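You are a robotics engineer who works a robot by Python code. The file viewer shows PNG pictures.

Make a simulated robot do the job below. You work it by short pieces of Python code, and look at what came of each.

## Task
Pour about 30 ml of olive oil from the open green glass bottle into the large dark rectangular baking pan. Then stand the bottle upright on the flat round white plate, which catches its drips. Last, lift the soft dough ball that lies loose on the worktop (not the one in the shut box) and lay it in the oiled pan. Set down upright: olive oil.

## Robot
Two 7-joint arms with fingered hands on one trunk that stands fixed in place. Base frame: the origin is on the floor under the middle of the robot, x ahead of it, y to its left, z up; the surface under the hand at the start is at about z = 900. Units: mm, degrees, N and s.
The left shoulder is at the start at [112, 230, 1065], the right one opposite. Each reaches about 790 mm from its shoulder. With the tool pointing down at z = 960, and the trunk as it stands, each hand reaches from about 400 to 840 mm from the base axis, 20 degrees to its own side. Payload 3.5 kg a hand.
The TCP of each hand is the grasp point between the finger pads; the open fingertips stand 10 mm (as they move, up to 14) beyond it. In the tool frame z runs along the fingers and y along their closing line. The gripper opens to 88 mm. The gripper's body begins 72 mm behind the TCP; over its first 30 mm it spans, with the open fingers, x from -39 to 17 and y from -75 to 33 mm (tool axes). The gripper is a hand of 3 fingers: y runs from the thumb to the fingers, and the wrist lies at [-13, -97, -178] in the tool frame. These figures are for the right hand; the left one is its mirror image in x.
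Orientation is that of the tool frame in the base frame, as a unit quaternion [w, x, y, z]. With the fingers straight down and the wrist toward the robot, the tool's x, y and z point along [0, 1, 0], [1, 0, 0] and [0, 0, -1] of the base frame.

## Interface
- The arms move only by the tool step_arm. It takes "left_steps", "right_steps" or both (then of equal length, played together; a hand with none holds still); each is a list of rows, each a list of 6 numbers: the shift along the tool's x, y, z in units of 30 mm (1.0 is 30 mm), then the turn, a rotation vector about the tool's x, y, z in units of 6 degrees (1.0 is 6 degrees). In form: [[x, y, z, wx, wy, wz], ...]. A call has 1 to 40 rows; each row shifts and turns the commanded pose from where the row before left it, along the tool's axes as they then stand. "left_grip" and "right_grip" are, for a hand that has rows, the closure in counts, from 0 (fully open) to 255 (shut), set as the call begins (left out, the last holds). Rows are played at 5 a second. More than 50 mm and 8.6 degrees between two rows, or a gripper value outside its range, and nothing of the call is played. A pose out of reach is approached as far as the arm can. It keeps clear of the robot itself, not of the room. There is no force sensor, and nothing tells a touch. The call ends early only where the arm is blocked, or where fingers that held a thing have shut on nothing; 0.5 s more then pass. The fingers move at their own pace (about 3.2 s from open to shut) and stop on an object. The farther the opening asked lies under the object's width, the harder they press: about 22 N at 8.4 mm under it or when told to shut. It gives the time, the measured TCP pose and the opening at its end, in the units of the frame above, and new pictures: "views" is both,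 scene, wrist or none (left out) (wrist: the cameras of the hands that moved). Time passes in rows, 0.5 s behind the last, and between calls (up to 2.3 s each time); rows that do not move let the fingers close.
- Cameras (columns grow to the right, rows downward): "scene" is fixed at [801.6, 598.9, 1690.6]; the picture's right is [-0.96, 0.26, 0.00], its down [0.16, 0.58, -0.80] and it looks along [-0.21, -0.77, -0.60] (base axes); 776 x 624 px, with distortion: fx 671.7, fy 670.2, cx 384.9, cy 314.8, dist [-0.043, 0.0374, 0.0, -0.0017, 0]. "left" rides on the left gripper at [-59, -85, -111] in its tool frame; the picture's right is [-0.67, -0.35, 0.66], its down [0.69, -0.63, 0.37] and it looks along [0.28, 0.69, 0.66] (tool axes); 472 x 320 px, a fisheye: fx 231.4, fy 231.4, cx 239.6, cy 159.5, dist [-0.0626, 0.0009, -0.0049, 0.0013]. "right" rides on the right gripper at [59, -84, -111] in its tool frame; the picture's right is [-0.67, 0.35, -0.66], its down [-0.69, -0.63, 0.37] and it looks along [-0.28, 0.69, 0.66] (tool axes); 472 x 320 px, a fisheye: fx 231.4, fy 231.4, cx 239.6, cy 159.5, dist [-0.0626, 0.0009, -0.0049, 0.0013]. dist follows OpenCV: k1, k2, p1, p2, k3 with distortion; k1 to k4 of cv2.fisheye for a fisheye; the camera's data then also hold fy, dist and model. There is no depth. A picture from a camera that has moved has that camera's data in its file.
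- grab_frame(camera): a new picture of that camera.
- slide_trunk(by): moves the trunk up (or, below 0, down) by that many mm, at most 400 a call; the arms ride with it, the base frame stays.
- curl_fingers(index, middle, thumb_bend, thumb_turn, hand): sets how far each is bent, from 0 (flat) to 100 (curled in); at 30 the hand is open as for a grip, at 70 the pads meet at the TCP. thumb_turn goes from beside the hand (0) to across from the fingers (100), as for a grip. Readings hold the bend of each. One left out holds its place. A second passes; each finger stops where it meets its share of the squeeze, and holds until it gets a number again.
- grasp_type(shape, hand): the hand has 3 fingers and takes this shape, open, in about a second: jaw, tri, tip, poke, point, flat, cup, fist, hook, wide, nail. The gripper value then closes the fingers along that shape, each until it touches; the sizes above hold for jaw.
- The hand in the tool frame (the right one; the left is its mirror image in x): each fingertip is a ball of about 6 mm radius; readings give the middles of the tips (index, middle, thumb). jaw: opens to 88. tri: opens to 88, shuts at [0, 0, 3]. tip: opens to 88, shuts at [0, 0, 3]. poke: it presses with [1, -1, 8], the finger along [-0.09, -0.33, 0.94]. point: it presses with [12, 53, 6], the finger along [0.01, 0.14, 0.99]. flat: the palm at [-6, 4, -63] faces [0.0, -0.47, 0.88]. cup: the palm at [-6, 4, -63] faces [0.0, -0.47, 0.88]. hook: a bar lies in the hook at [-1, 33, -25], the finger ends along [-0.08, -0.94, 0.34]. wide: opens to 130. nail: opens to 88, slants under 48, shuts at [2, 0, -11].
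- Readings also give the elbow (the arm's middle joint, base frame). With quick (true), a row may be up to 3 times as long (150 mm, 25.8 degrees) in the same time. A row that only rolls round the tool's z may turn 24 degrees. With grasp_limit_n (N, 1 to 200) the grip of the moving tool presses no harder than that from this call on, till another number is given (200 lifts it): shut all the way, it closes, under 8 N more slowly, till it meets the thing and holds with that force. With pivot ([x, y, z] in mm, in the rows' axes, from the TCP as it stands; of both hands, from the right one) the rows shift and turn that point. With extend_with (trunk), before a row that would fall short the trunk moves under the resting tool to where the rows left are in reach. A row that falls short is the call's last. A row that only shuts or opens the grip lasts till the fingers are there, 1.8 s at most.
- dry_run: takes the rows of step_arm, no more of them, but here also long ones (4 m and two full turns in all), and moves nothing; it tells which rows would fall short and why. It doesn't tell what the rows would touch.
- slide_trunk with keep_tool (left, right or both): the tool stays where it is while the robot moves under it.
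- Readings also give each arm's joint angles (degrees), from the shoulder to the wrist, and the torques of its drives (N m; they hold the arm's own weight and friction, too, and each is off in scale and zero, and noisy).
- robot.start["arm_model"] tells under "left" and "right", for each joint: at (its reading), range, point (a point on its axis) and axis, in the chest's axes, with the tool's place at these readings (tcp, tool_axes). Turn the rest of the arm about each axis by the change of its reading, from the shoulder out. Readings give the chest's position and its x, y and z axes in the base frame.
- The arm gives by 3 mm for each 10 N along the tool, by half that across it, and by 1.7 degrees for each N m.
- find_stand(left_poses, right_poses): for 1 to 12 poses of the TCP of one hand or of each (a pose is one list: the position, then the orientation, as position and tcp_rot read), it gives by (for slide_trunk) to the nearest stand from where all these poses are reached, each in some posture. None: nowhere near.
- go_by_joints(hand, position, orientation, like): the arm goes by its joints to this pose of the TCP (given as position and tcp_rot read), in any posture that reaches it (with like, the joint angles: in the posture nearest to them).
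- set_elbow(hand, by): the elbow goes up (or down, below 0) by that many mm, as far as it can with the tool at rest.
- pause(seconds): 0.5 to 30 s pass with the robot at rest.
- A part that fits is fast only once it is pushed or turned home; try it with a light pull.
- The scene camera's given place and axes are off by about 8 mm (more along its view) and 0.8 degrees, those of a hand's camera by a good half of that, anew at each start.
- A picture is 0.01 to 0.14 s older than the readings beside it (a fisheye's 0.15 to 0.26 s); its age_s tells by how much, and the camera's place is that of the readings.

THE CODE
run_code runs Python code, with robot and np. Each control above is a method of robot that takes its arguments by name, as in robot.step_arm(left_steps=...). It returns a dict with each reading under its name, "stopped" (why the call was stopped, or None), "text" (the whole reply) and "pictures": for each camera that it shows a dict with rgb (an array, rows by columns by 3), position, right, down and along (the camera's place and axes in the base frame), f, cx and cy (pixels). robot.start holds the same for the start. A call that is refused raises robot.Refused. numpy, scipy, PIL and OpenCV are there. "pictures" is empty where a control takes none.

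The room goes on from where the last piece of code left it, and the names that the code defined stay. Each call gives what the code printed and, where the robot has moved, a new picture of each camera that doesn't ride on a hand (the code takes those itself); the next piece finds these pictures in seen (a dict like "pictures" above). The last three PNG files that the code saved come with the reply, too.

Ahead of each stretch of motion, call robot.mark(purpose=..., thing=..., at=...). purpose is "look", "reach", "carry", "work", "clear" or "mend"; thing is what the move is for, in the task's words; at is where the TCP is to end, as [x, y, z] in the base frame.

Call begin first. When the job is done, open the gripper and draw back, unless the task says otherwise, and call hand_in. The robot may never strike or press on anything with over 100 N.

Request:
begin()

```text
The code runs in /workdir/runs/start0.
t: 0.0
left_position: [513.6, -15.1, 1182.0]
left_tcp_rot: [0.0, 0.707, 0.707, 0.0]
left_grip_width: 87.7
left_shape: jaw
left_bend: [30.0, 30.0, 30.0, 97.0]
left_fingertips: [[-5.1, 49.6, 2.3], [9.4, 49.7, 3.2], [-0.2, -50.4, 0.5]]
left_joint angles: [138.2, 40.6, -65.9, 81.9, 132.4, -127.6, 116.7]
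left_joint torques: [9.19, 4.12, 4.29, -1.5, -0.56, -0.14, 0.08]
left_elbow: [353.1, 256.5, 1245.8]
right_position: [402.5, -366.5, 1277.5]
right_tcp_rot: [-0.001, 0.707, 0.707, 0.0]
right_grip_width: 87.6
right_shape: jaw
right_bend: [30.0, 30.0, 30.0, 97.0]
right_fingertips: [[5.5, 49.9, 1.7], [-9.1, 50.4, 2.6], [-0.1, -49.7, 0.4]]
right_joint angles: [30.0, 135.0, 28.7, 79.8, 164.1, -116.9, 57.8]
right_joint torques: [3.41, 7.53, 3.34, -2.6, -0.07, 0.2, -0.01]
right_elbow: [105.6, -445.9, 1258.4]
trunk travel left (down, up): [-131.0, 323.0]
chest position: [55.2, -0.3, 1046.2]
chest axes: [[0.9616, 0.0003, -0.2744], [0.0, 1.0, 0.0013], [0.2744, -0.0012, 0.9616]]
at 0 s; pictures: scene
```

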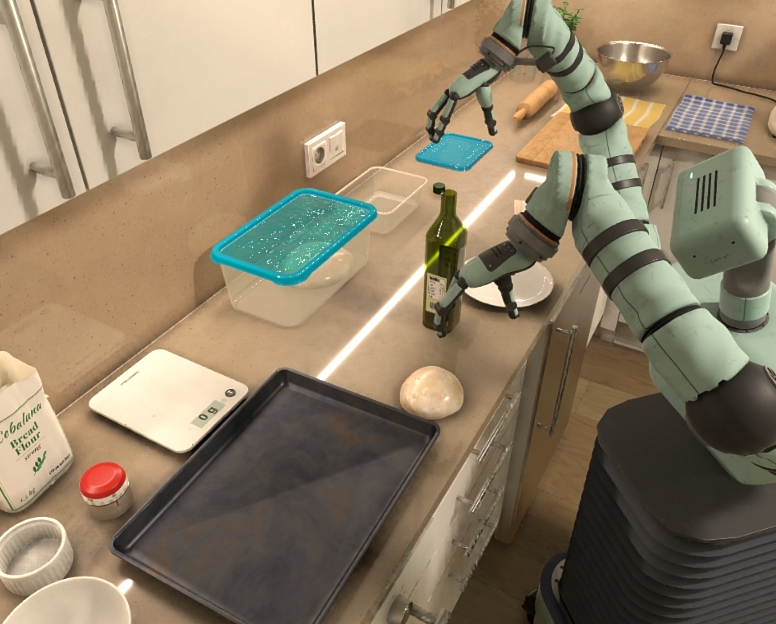

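```python
import cv2, json
from PIL import Image
print(robot.start.keys())
print(robot.start["arm_model"])
P={}
for c in ["scene","left","right"]:
    r=robot.grab_frame(camera=c)
    P[c]=r["pictures"][c]
    print({k:v for k,v in P[c].items() if k!='rgb'})
def save(img,name,s=1):
    im=Image.fromarray(img)
    if s!=1: im=im.resize((int(im.width*s),int(im.height*s)),Image.LANCZOS)
    im.save(name)
save(P['scene']['rgb'],'s.png',2)
save(P['left']['rgb'],'l.png',2)
save(P['right']['rgb'],'r.png',2)
```

```text
dict_keys(['stopped', 'text', 't', 'left_position', 'left_tcp_rot', 'left_grip_width', 'left_shape', 'left_bend', 'left_fingertips', 'left_joint angles', 'left_joint torques', 'left_elbow', 'right_position', 'right_tcp_rot', 'right_grip_width', 'right_shape', 'right_bend', 'right_fingertips', 'right_joint angles', 'right_joint torques', 'right_elbow', 'trunk travel left (down, up)', 'chest position', 'chest axes', 'pictures', 'arm_model'])
{'left': {'at': [138.15, 40.62, -65.93, 81.92, 132.36, -127.55, 116.65], 'range': [[-66.0, 170.0], [-23.0, 147.0], [-147.0, 147.0], [2.0, 144.0], [-164.0, 164.0], [-164.0, 164.0], [-172.0, 172.0]], 'point': [[36.2, 174.3, 0.2], [49.4, 231.5, 33.4], [104.5, 247.6, 103.2], [231.1, 257.6, 273.8], [251.0, 181.9, 329.4], [255.5, 1.9, 402.8], [299.5, 1.9, 369.7]], 'axis': [[0.0007, -0.9557, -0.2943], [-0.7472, -0.1961, 0.635], [-0.6095, -0.1787, -0.7724], [0.7903, -0.2141, -0.5741], [-0.0235, 0.9257, -0.3775], [-0.8646, 0.3884, -0.3186], [-0.7993, 0.0013, 0.6009]], 'slides': [False, False, False, False, False, False, False], 'tcp': [397.8, -11.0, 258.7], 'tool_axes': [[0.0005, 1.0, -0.0016], [0.961, -0.0001, 0.2767], [0.2767, -0.0016, -0.961]]}, 'right': {'at': [29.96, 135.05, 28.66, 79.8, 164.09, -116.95, 57.76], 'range': [[-66.0,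 170.0], [-23.0, 147.0], [-147.0, 147.0], [2.0, 144.0], [-164.0, 164.0], [-164.0, 164.0], [-172.0, 172.0]], 'point': [[36.1, -171.7, 0.7], [46.0, -238.3, 3.3], [24.7, -303.7, 61.9], [-9.3, -443.3, 218.8], [26.6, -437.1, 307.6], [122.9, -375.4, 464.8], [166.9, -375.5, 431.7]], 'axis': [[-0.0014, -0.955, 0.2967], [-0.8647, -0.1479, -0.48], [-0.2359, -0.7241, 0.6481], [-0.8038, 0.5202, 0.2886], [0.4957, 0.3175, 0.8084], [0.8392, -0.4627, 0.2858], [0.7996, -0.0017, -0.6006]], 'slides': [False, False, False, False, False, False, False], 'tcp': [265.3, -363.1, 320.7], 'tool_axes': [[0.0012, 1.0, -0.0011], [0.9608, -0.0009, 0.2772], [0.2772, -0.0014, -0.9608]]}}
{'position': array([ 801.6,  598.9, 1690.6]), 'right': array([-0.9649,  0.2626,  0.    ]), 'down': array([ 0.1587,  0.583 , -0.7968]), 'along': array([-0.2093, -0.7688, -0.6042]), 'f': 671.7, 'cx': 384.9, 'cy': 314.8, 'fy': 670.2, 'dist': array([-0.043 ,  0.0374,  0.    , -0.0017,  0.    ]), 'model': 'radial', 'age_s': 0.037}
{'position': array([ 428.5,  -73.5, 1292.9]), 'right': array([-0.3498, -0.6699, -0.6548]), 'down': array([-0.6311,  0.6851, -0.3638]), 'along': array([ 0.6924,  0.286 , -0.6625]), 'f': 231.4, 'cx': 239.6, 'cy': 159.5, 'fy': 231.4, 'dist': array([-0.0626,  0.0009, -0.0049,  0.0013]), 'model': 'fisheye', 'age_s': 0.214}
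{'position': array([ 317.8, -308. , 1388.2]), 'right': array([ 0.3474, -0.6712,  0.6547]), 'down': array([-0.6316, -0.6837, -0.3656]), 'along': array([ 0.693 , -0.2865, -0.6615]), 'f': 231.4, 'cx': 239.6, 'cy': 159.5, 'fy': 231.4, 'dist': array([-0.0626,  0.0009, -0.0049,  0.0013]), 'model': 'fisheye', 'age_s': 0.232}
at 0 s; pictures: s.png, l.png, r.png
```

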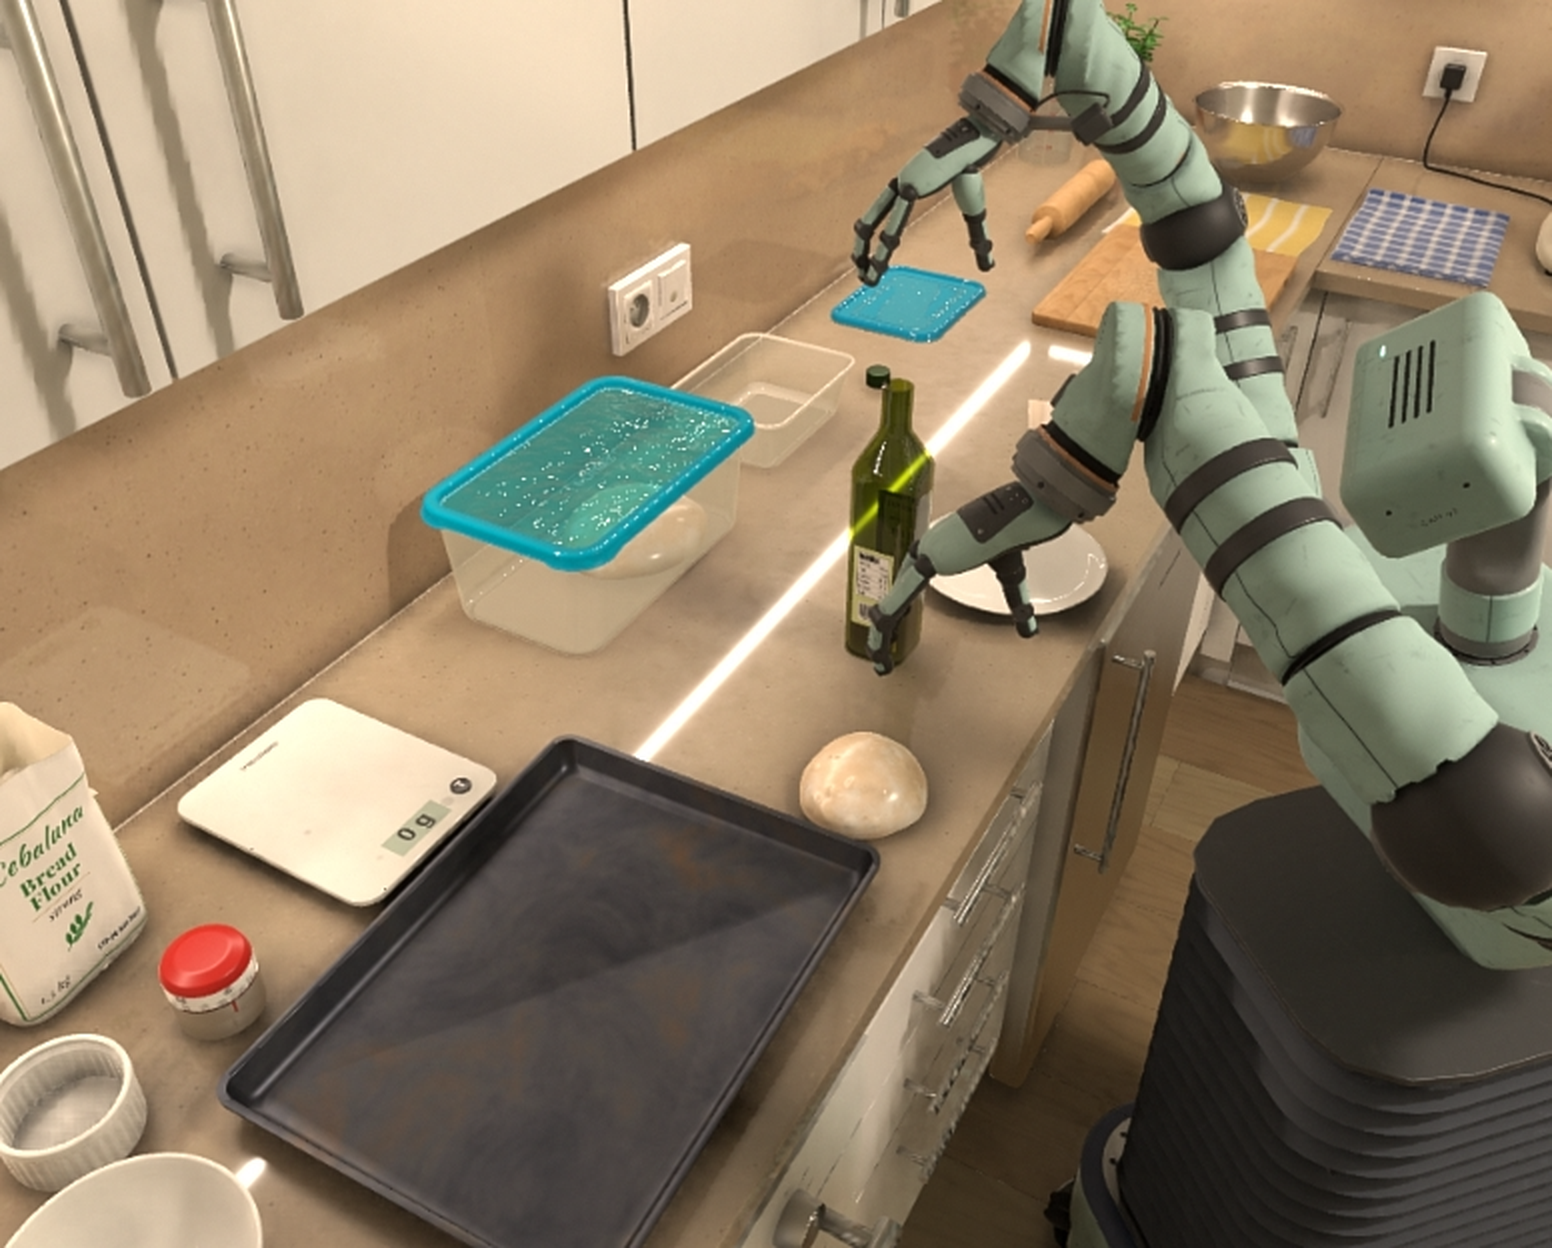

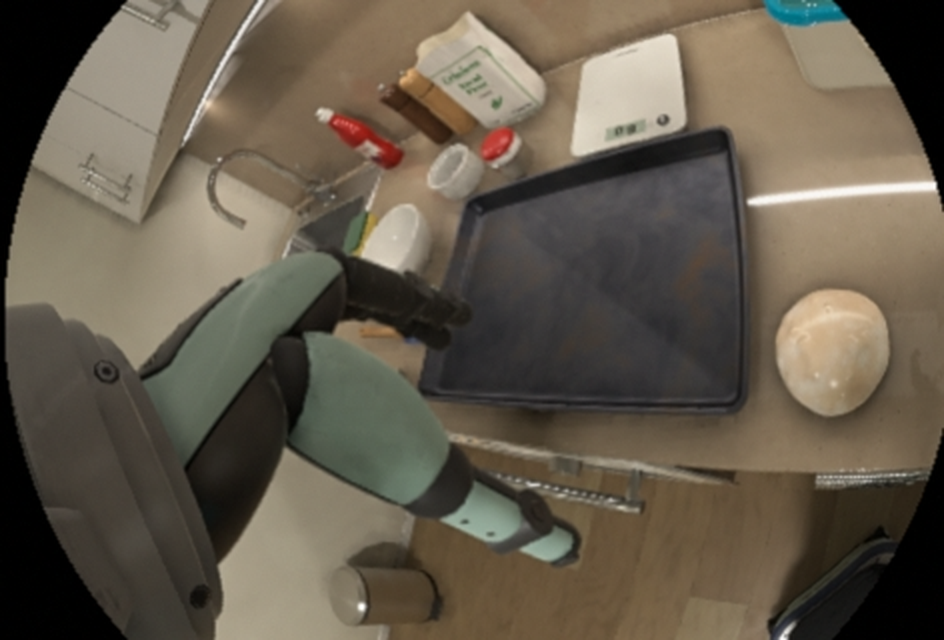

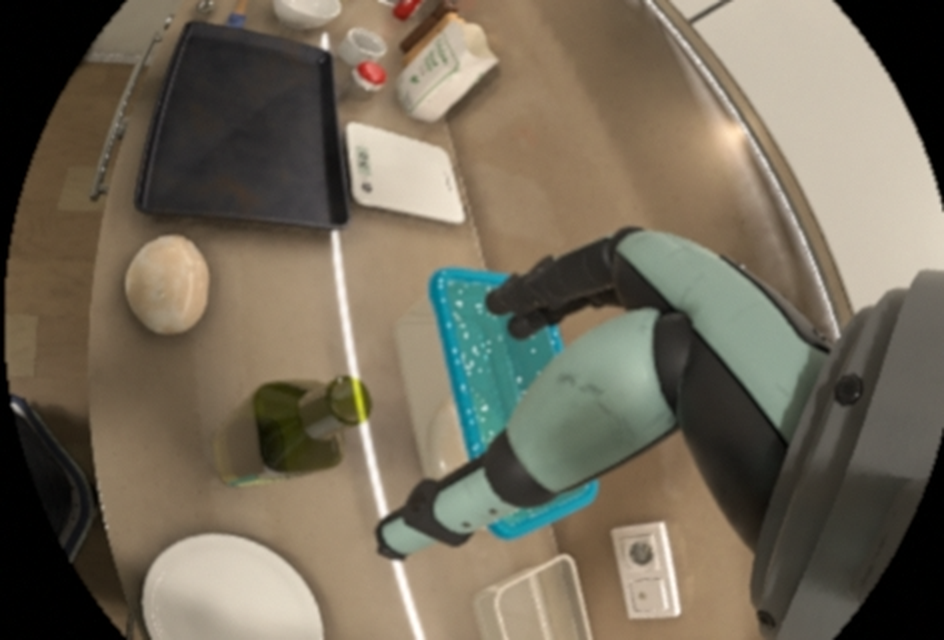

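```python
from scipy.spatial.transform import Rotation as Rot
def KD(p):
    K=np.array([[p['f'],0,p['cx']],[0,p.get('fy',p['f']),p['cy']],[0,0,1.]]); return K,np.array(p['dist'],float)
def camR(p):
    return np.array([p['right'],p['down'],p['along']],float)
def ray(p,u,v):
    K,D=KD(p); pt=np.array([[[u,v]]],float)
    if p['model']=='fisheye': n=cv2.fisheye.undistortPoints(pt,K,D)[0,0]
    else: n=cv2.undistortPoints(pt,K,D)[0,0]
    d=camR(p).T@np.array([n[0],n[1],1]); return np.array(p['position'],float),d/np.linalg.norm(d)
def onz(p,u,v,z):
    o,d=ray(p,u,v); return o+d*(z-o[2])/d[2]
def proj(p,X):
    K,D=KD(p); X=np.atleast_2d(np.array(X,float)); Xc=(X-p['position'])@camR(p).T
    if p['model']=='fisheye':
        r=np.hypot(Xc[:,0],Xc[:,1]); th=np.arctan2(r,Xc[:,2]); td=th*(1+D[0]*th**2+D[1]*th**4+D[2]*th**6+D[3]*th**8)
        return np.c_[K[0,0]*td*Xc[:,0]/r+K[0,2],K[1,1]*td*Xc[:,1]/r+K[1,2]]
    return cv2.projectPoints(Xc,np.zeros(3),np.zeros(3),K,D)[0][:,0]
def tri(*obs):
    A=np.zeros((3,3));b=np.zeros(3);rs=[]
    for p,u,v in obs:
        o,d=ray(p,u,v);M=np.eye(3)-np.outer(d,d);A+=M;b+=M@o;rs.append((o,M))
    X=np.linalg.solve(A,b); return X.round(1),[round(float(np.linalg.norm(M@(X-o))),1) for o,M in rs]
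def crop(p,x0,y0,x1,y1,name,s=6,pts=None,grid=10,gain=1):
    img=p['rgb'] if isinstance(p,dict) else p
    c=cv2.resize(img[y0:y1,x0:x1],None,fx=s,fy=s,interpolation=cv2.INTER_CUBIC)
    if gain!=1: c=(255*(c/255.)**(1/gain)).astype(np.uint8)
    c=c.copy()
    if grid:
        for x in range((x0+grid-1)//grid*grid,x1,grid):
            X=int((x-x0+.5)*s); cv2.line(c,(X,0),(X,8),(255,255,0),1); cv2.putText(c,str(x),(X-12,20),0,.38,(0,0,255),1)
        for y in range((y0+grid-1)//grid*grid,y1,grid):
            Y=int((y-y0+.5)*s); cv2.line(c,(0,Y),(8,Y),(255,255,0),1); cv2.putText(c,str(y),(10,Y+4),0,.38,(0,0,255),1)
    if pts is not None:
        for u,v in pts:
            if np.isfinite(u): cv2.circle(c,(int((u-x0+.5)*s),int((v-y0+.5)*s)),2,(255,0,0),-1)
    Image.fromarray(c).save(name)
crop(P['scene'],400,170,570,345,'a.png',7)
crop(P['right'],50,100,220,320,'b.png',6)
crop(P['scene'],380,350,490,440,'c.png',8)
```

```text
at 0 s; pictures: a.png, b.png, c.png
```

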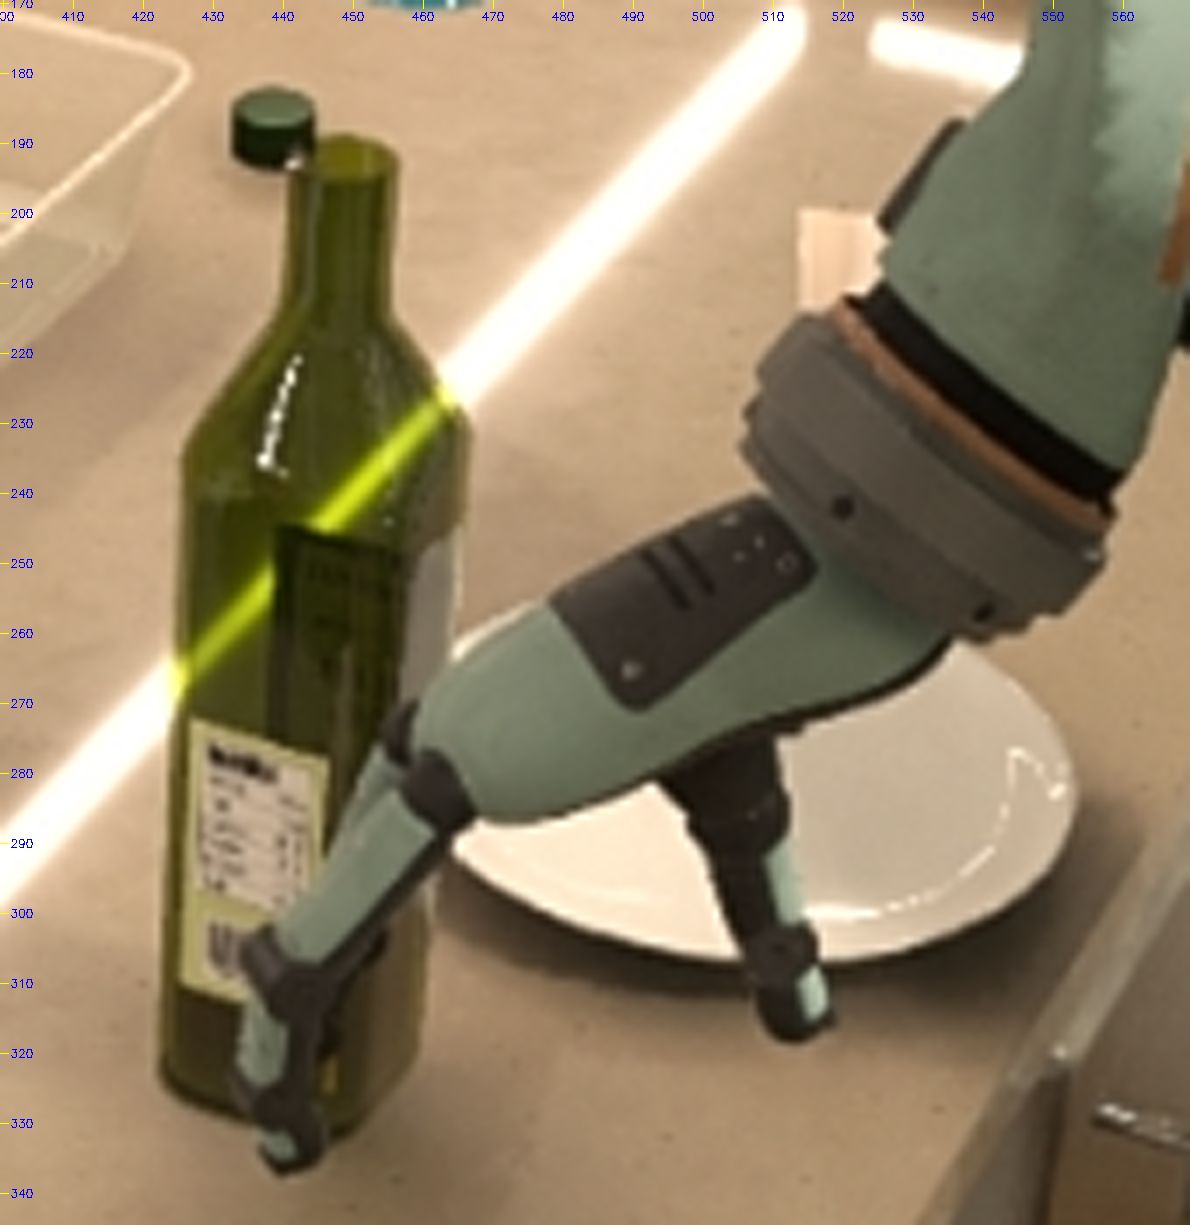

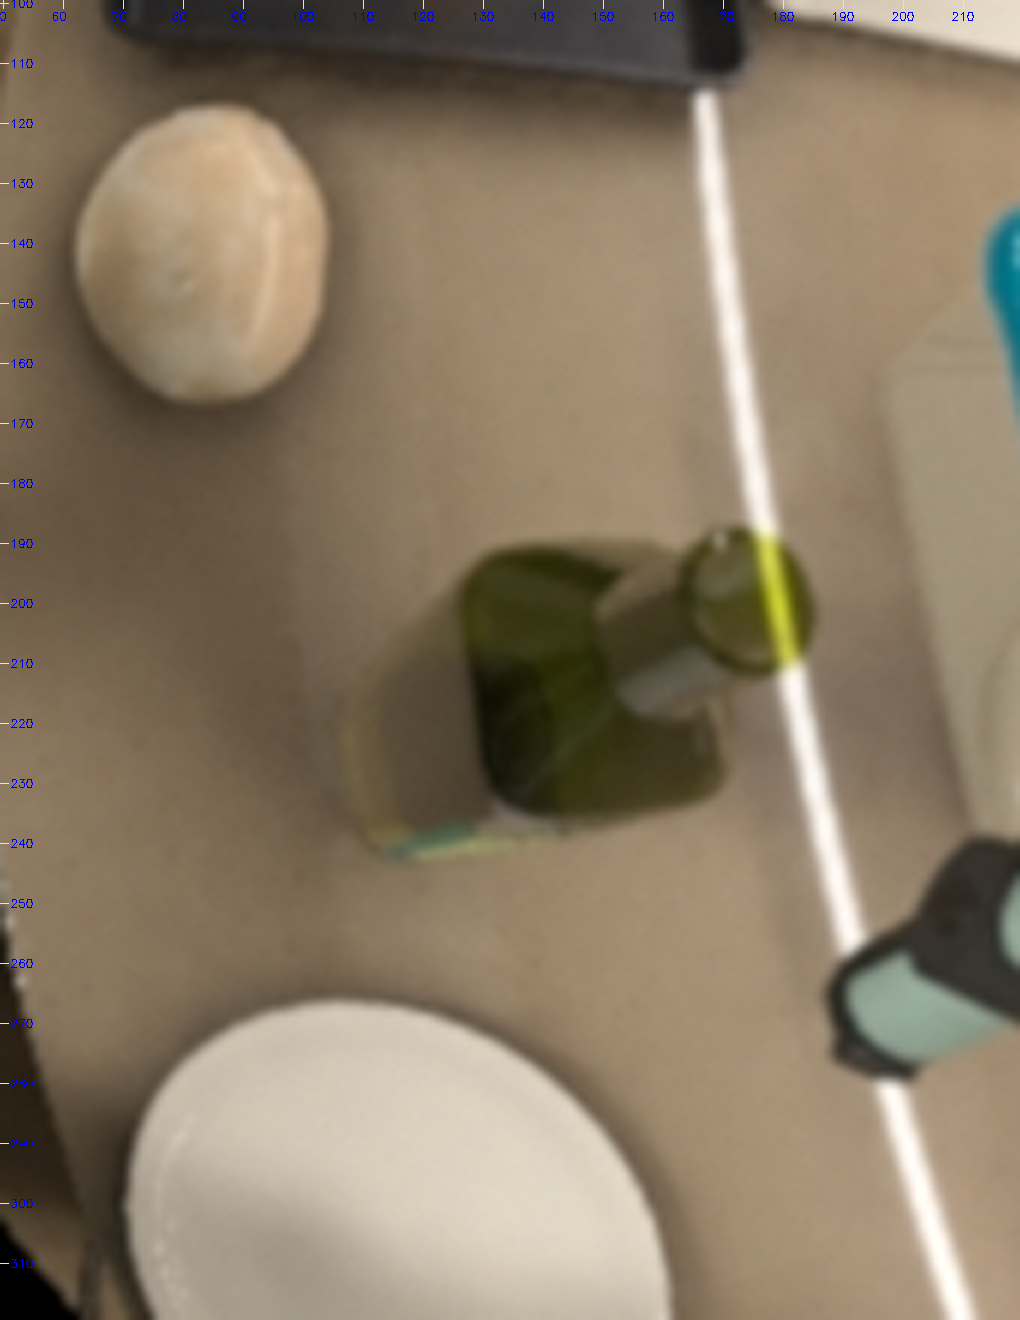

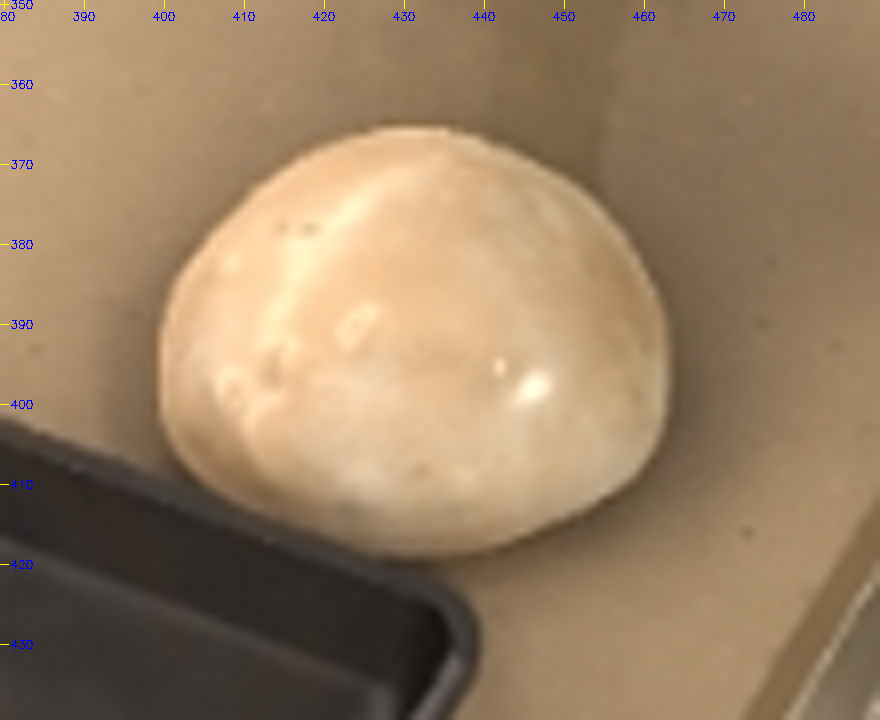

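```python
S,L,R=P['scene'],P['left'],P['right']
print('mouth',tri((S,449,192),(R,174,199.5)))
print('dough',tri((S,431,392),(R,83.5,142),(L,416,176)))
print('dough SR',tri((S,431,392),(R,83.5,142)),'SL',tri((S,431,392),(L,416,176)),'LR',tri((R,83.5,142),(L,416,176)))
print('pan near right',tri((S,438,428),(R,69,104),(L,371,205)))
print('pan far right',tri((S,282,369),(R,173,113),(L,365,64)))
print('pan far left',tri((S,110,547),(R,164,23),(L,233,100)))
print('scale button',tri((S,230,393),(R,183.3,93),(L,331.5,60)))
print('timer',tri((S,102.5,478),(R,186,36),(L,249,71)))
for n,(u,v) in dict(bl=(422.5,324),bf=(448,332),br=(459,318),cap=(438,191)).items(): print(n,onz(S,u,v,900))
for n,(u,v) in dict(a=(553,282),b=(513,307),c=(464,290),d=(465,263),e=(537,262)).items(): print(n,onz(S,u,v,915))
for (u,v) in [(71,300),(80,277),(107,266),(135,274),(155,295),(161,318)]: print(onz(R,u,v,915))
# fingertips
def pose(r,h):
    q=r[h+'_tcp_rot']; return np.array(r[h+'_position'],float),Rot.from_quat([q[1],q[2],q[3],q[0]]).as_matrix()
for h in ['left','right']:
    p,Rm=pose(robot.start,h); T=p+np.array(robot.start[h+'_fingertips'])@Rm.T
    print(h,proj(S,T),proj(P[h],T))
crop(S,410,90,510,150,'a.png',10)
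crop(L,190,40,472,300,'b.png',4)
crop(R,50,0,290,180,'c.png',5)
```

```text
mouth (array([ 428.8, -357.5, 1175. ]), [1.0, 1.0])
dough (array([ 508.5, -169.2,  905.4]), [3.9, 1.6, 2.3])
dough SR (array([ 509.4, -169.7,  906. ]), [2.7, 2.7]) SL (array([ 509.1, -170. ,  904.8]), [3.1, 3.1]) LR (array([ 507. , -168.1,  905. ]), [0.4, 0.4])
pan near right (array([530.3, -74.5, 923.3]), [2.7, 2.1, 4.1])
pan far right (array([ 743.7, -275.8,  925.1]), [2.7, 4.1, 5.7])
pan far left (array([1010.5,   17.3,  931.9]), [2.3, 8.0, 8.9])
scale button (array([ 836.8, -247.5,  917. ]), [1.4, 2.4, 3.0])
timer (array([1021.1,  -83.9,  951.4]), [1.2, 3.9, 4.1])
bl [ 465.95277248 -359.99711169  900.        ]
bf [ 427.03499571 -323.92422989  900.        ]
br [ 391.86905975 -359.44712618  900.        ]
cap [ 256.04211157 -882.64845276  900.        ]
a [ 170.85831415 -405.07950298  915.        ]
b [ 285.80465629 -346.82095722  915.        ]
c [ 357.64485665 -426.03817621  915.        ]
d [ 320.08325577 -519.82244951  915.        ]
e [ 169.46332219 -483.32637507  915.        ]
[ 217.4005156  -348.91673643  915.        ]
[ 277.05457924 -341.78504973  915.        ]
[ 337.01773223 -375.57269769  915.        ]
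[ 360.77586816 -432.7651485   915.        ]
[ 344.83185984 -492.96689469  915.        ]
[ 301.80485305 -530.33670685  915.        ]
left [[439.15567468 321.4743959 ]
 [442.87357348 329.02778253]
 [515.04326597 309.97957538]] [[228.64544648 150.29456246]
 [217.73428999 163.03468861]
 [279.34565577 266.06835014]]
right [[438.32526106 135.83840569]
 [435.04844647 133.00252354]
 [495.28339444 127.65226578]] [[250.59450179 149.82048322]
 [261.76079217 162.3721387 ]
 [200.96552177 266.20054993]]
at 0 s; pictures: a.png, b.png, c.png
```

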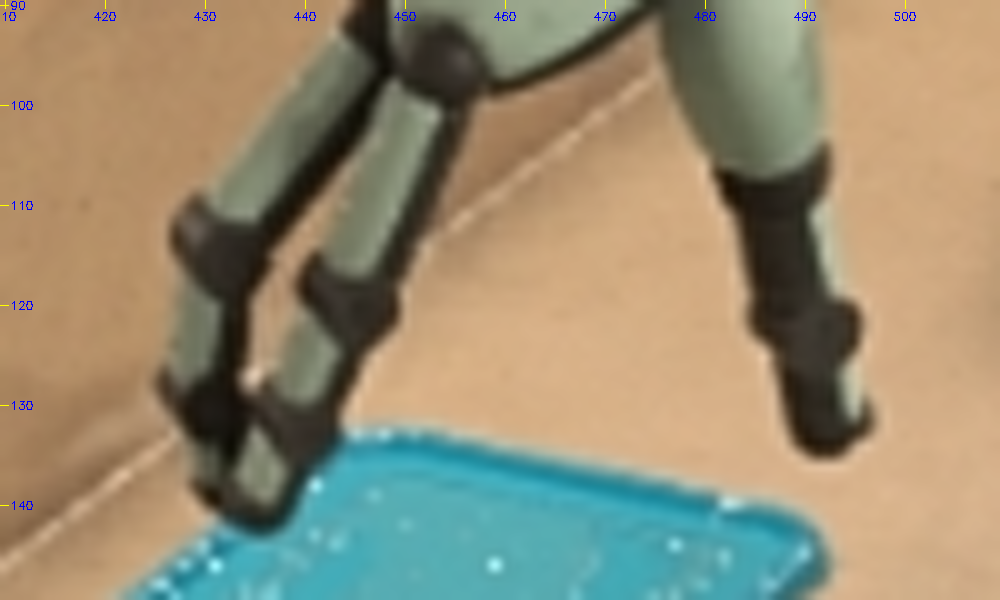

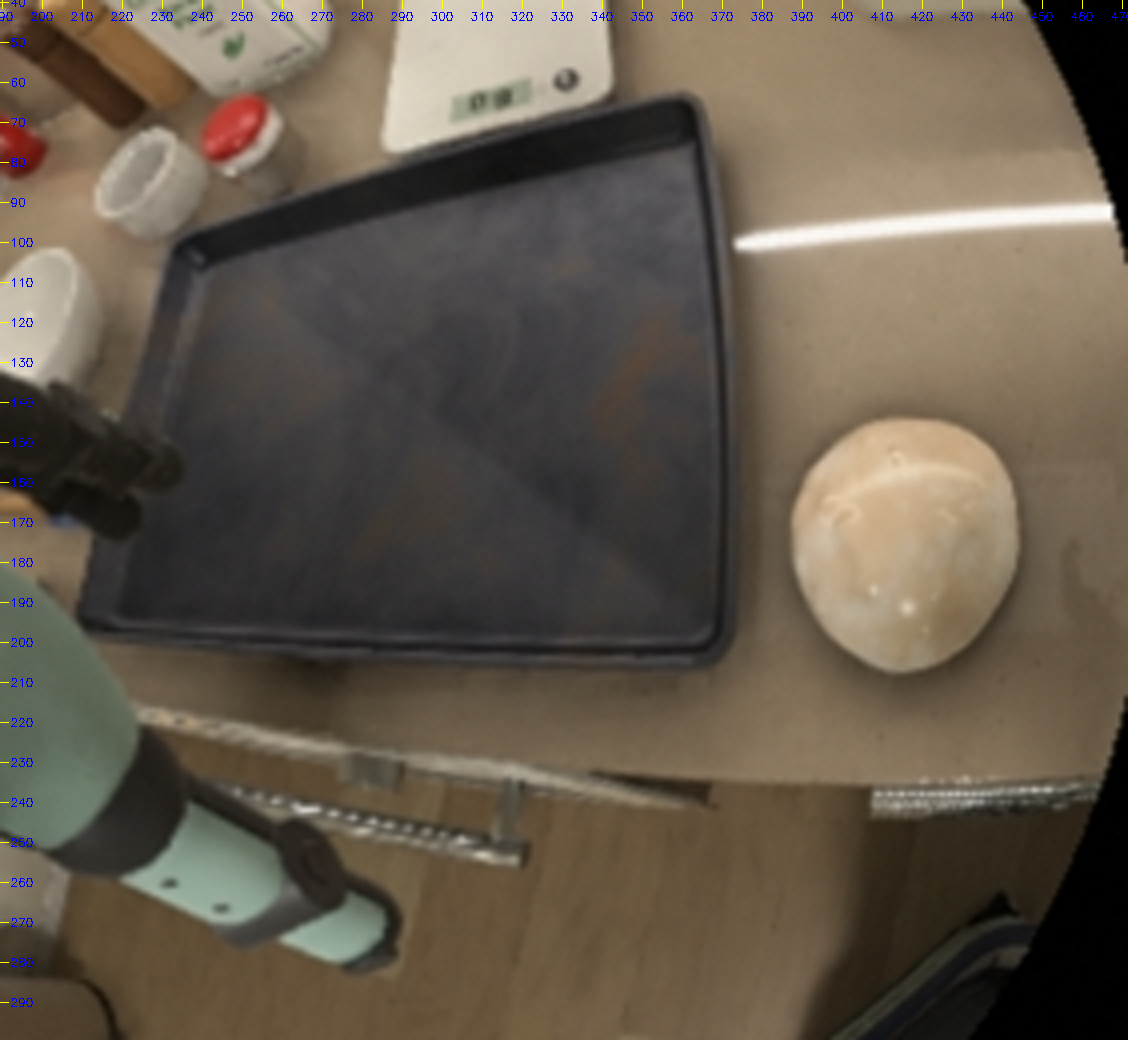

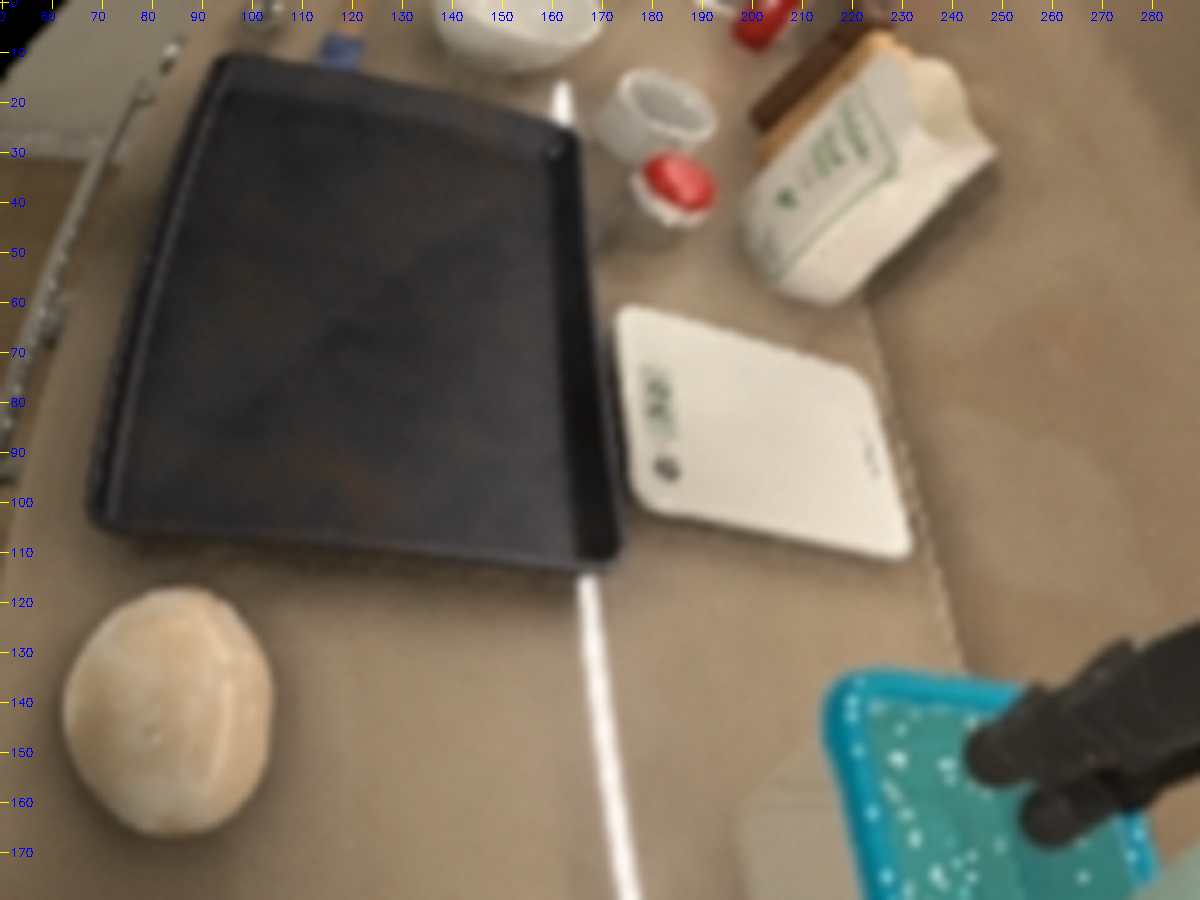

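```python
fr=[];
for i in range(6):
    r=robot.grab_frame(camera='scene'); fr.append(r['pictures']['scene']['rgb'].astype(float))
print(r['text']); print(r.keys())
print(np.std(fr,axis=0).mean())
Sm=np.mean(fr,axis=0)
def enh(img,g=2.5): return np.clip(img*g,0,255).astype(np.uint8)
crop(enh(Sm),410,180,480,340,'a.png',8)
fr=[robot.grab_frame(camera='right')['pictures']['right']['rgb'].astype(float) for i in range(4)]
Rm_=np.mean(fr,axis=0)
crop(enh(Rm_,1.8),95,175,195,255,'b.png',10)
crop(Sm.astype(np.uint8),80,330,450,624,'c.png',4,grid=20)
```

```text
taken
dict_keys(['stopped', 'text', 'taken', 'pictures'])
0.7186785023452478
at 0 s; pictures: a.png, b.png, c.png
```

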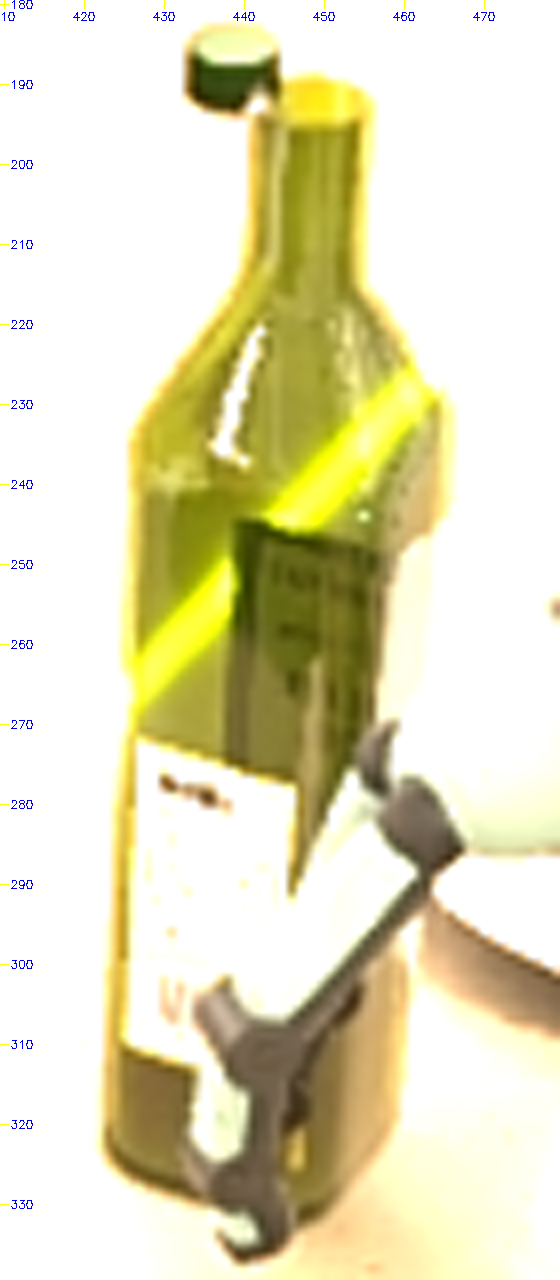

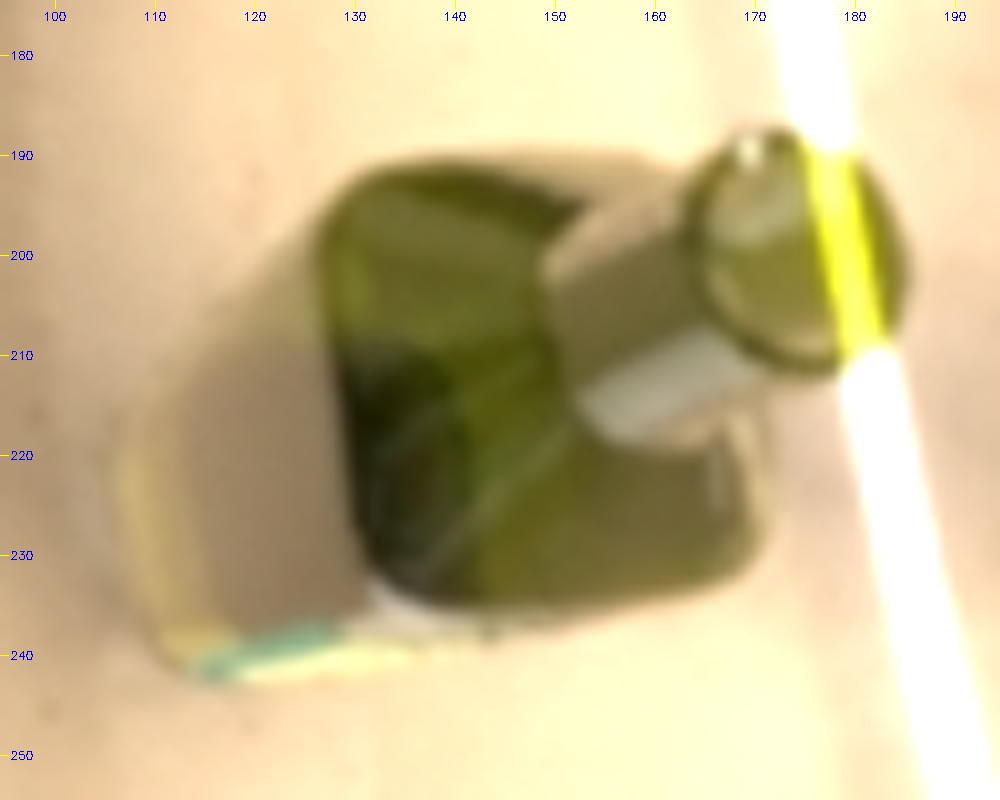

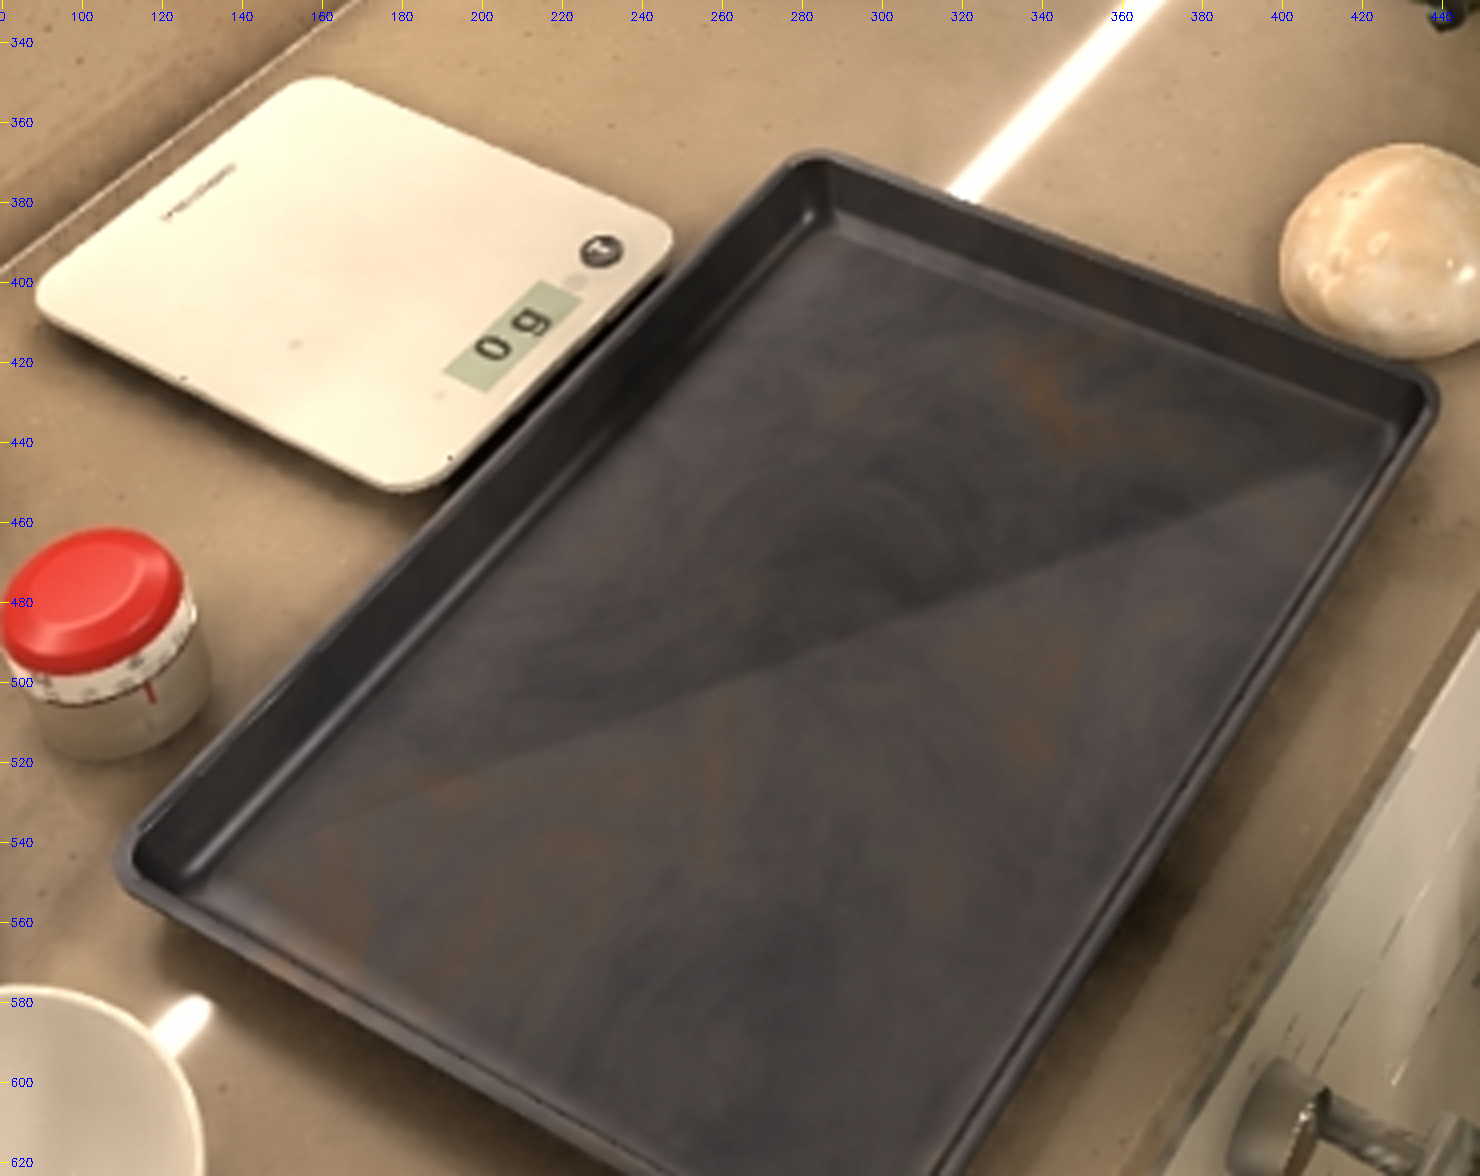

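```python
def avg(cam,n=5):
    ps=[robot.grab_frame(camera=cam)['pictures'][cam] for i in range(n)]
    p=dict(ps[-1]); p['f32']=np.mean([q['rgb'].astype(np.float32) for q in ps],axis=0); p['rgb']=p['f32'].round().astype(np.uint8); return p
S0,L0,R0=avg('scene'),avg('left'),avg('right')
crop(L0,195,0,375,125,'a.png',7)
crop(R0,150,0,310,130,'b.png',7)
crop(R0,170,120,360,320,'c.png',6)
```

```text
at 0 s; pictures: a.png, b.png, c.png
```

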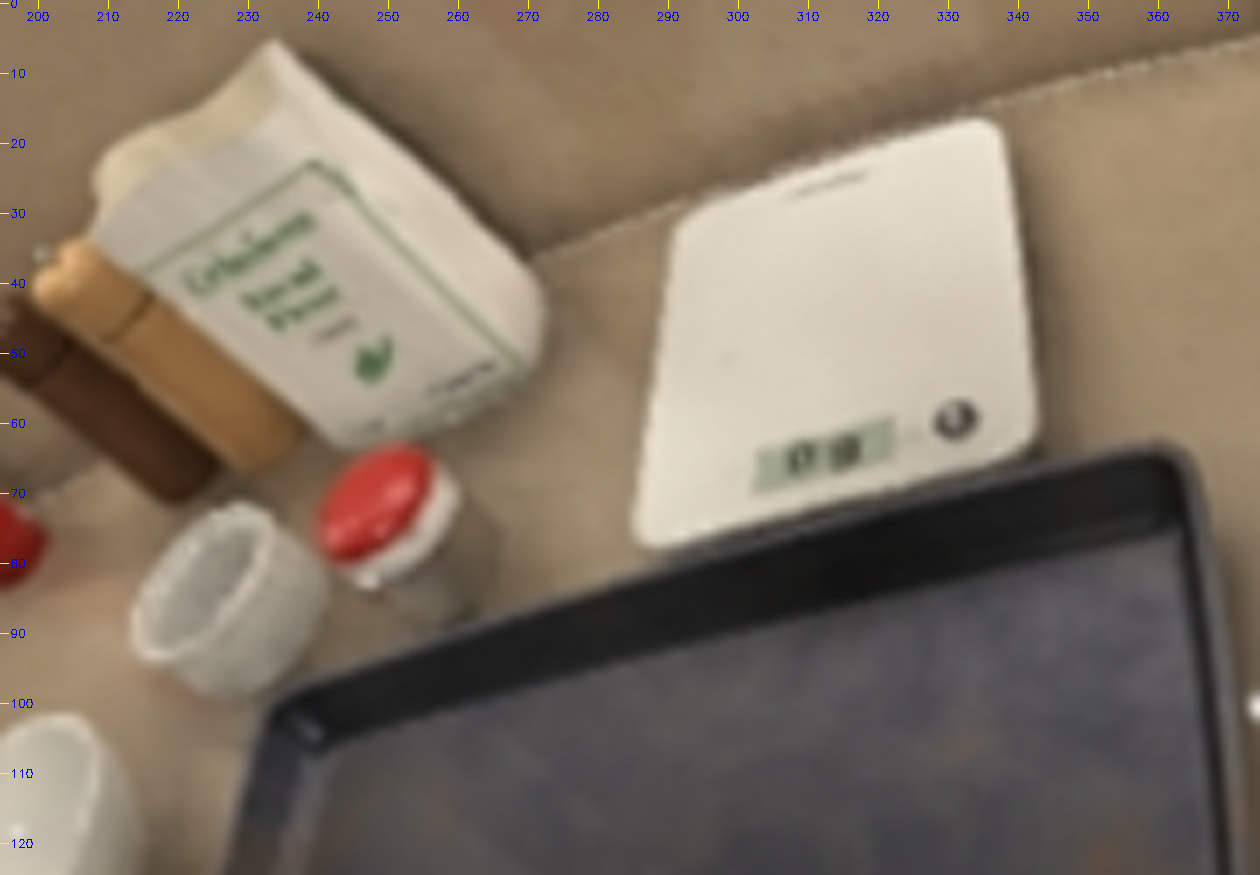

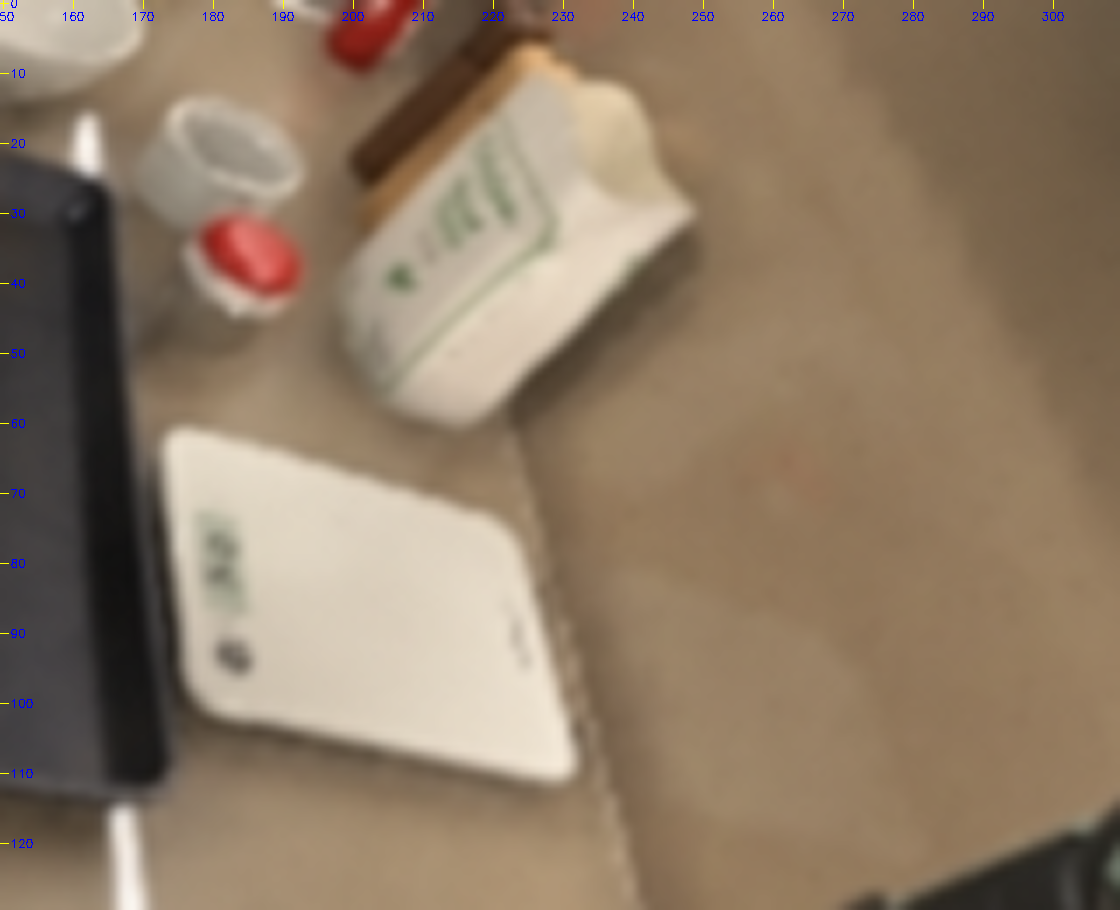

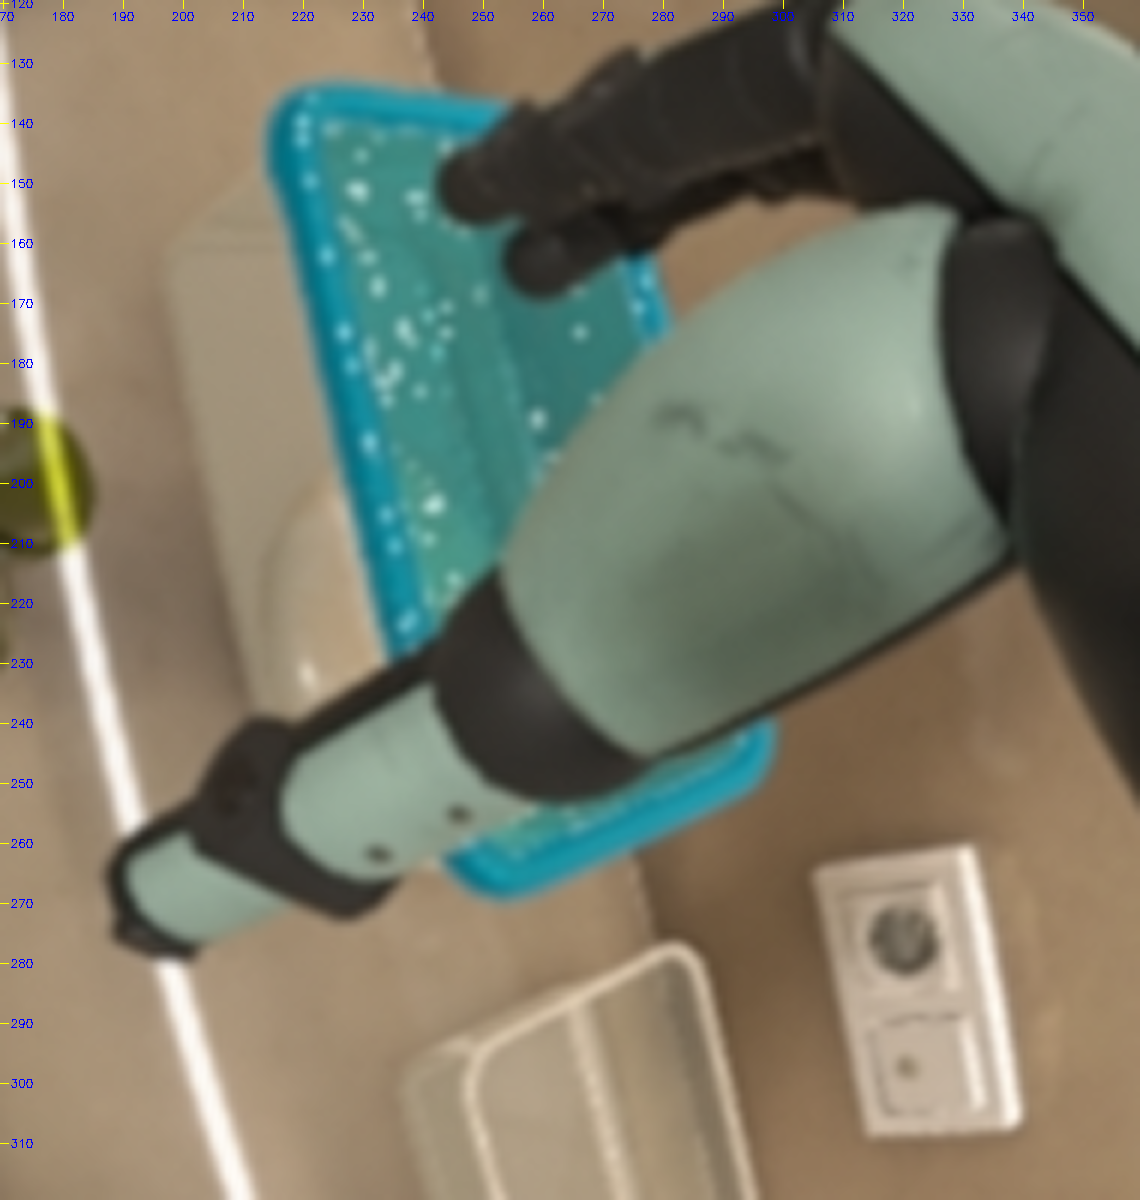

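```python
crop(S0,200,110,440,340,'a.png',5)
crop(L0,190,125,310,295,'b.png',7,gain=1.6)
crop(S0,420,285,530,345,'c.png',10,gain=1.5)
```

```text
at 0 s; pictures: a.png, b.png, c.png
```

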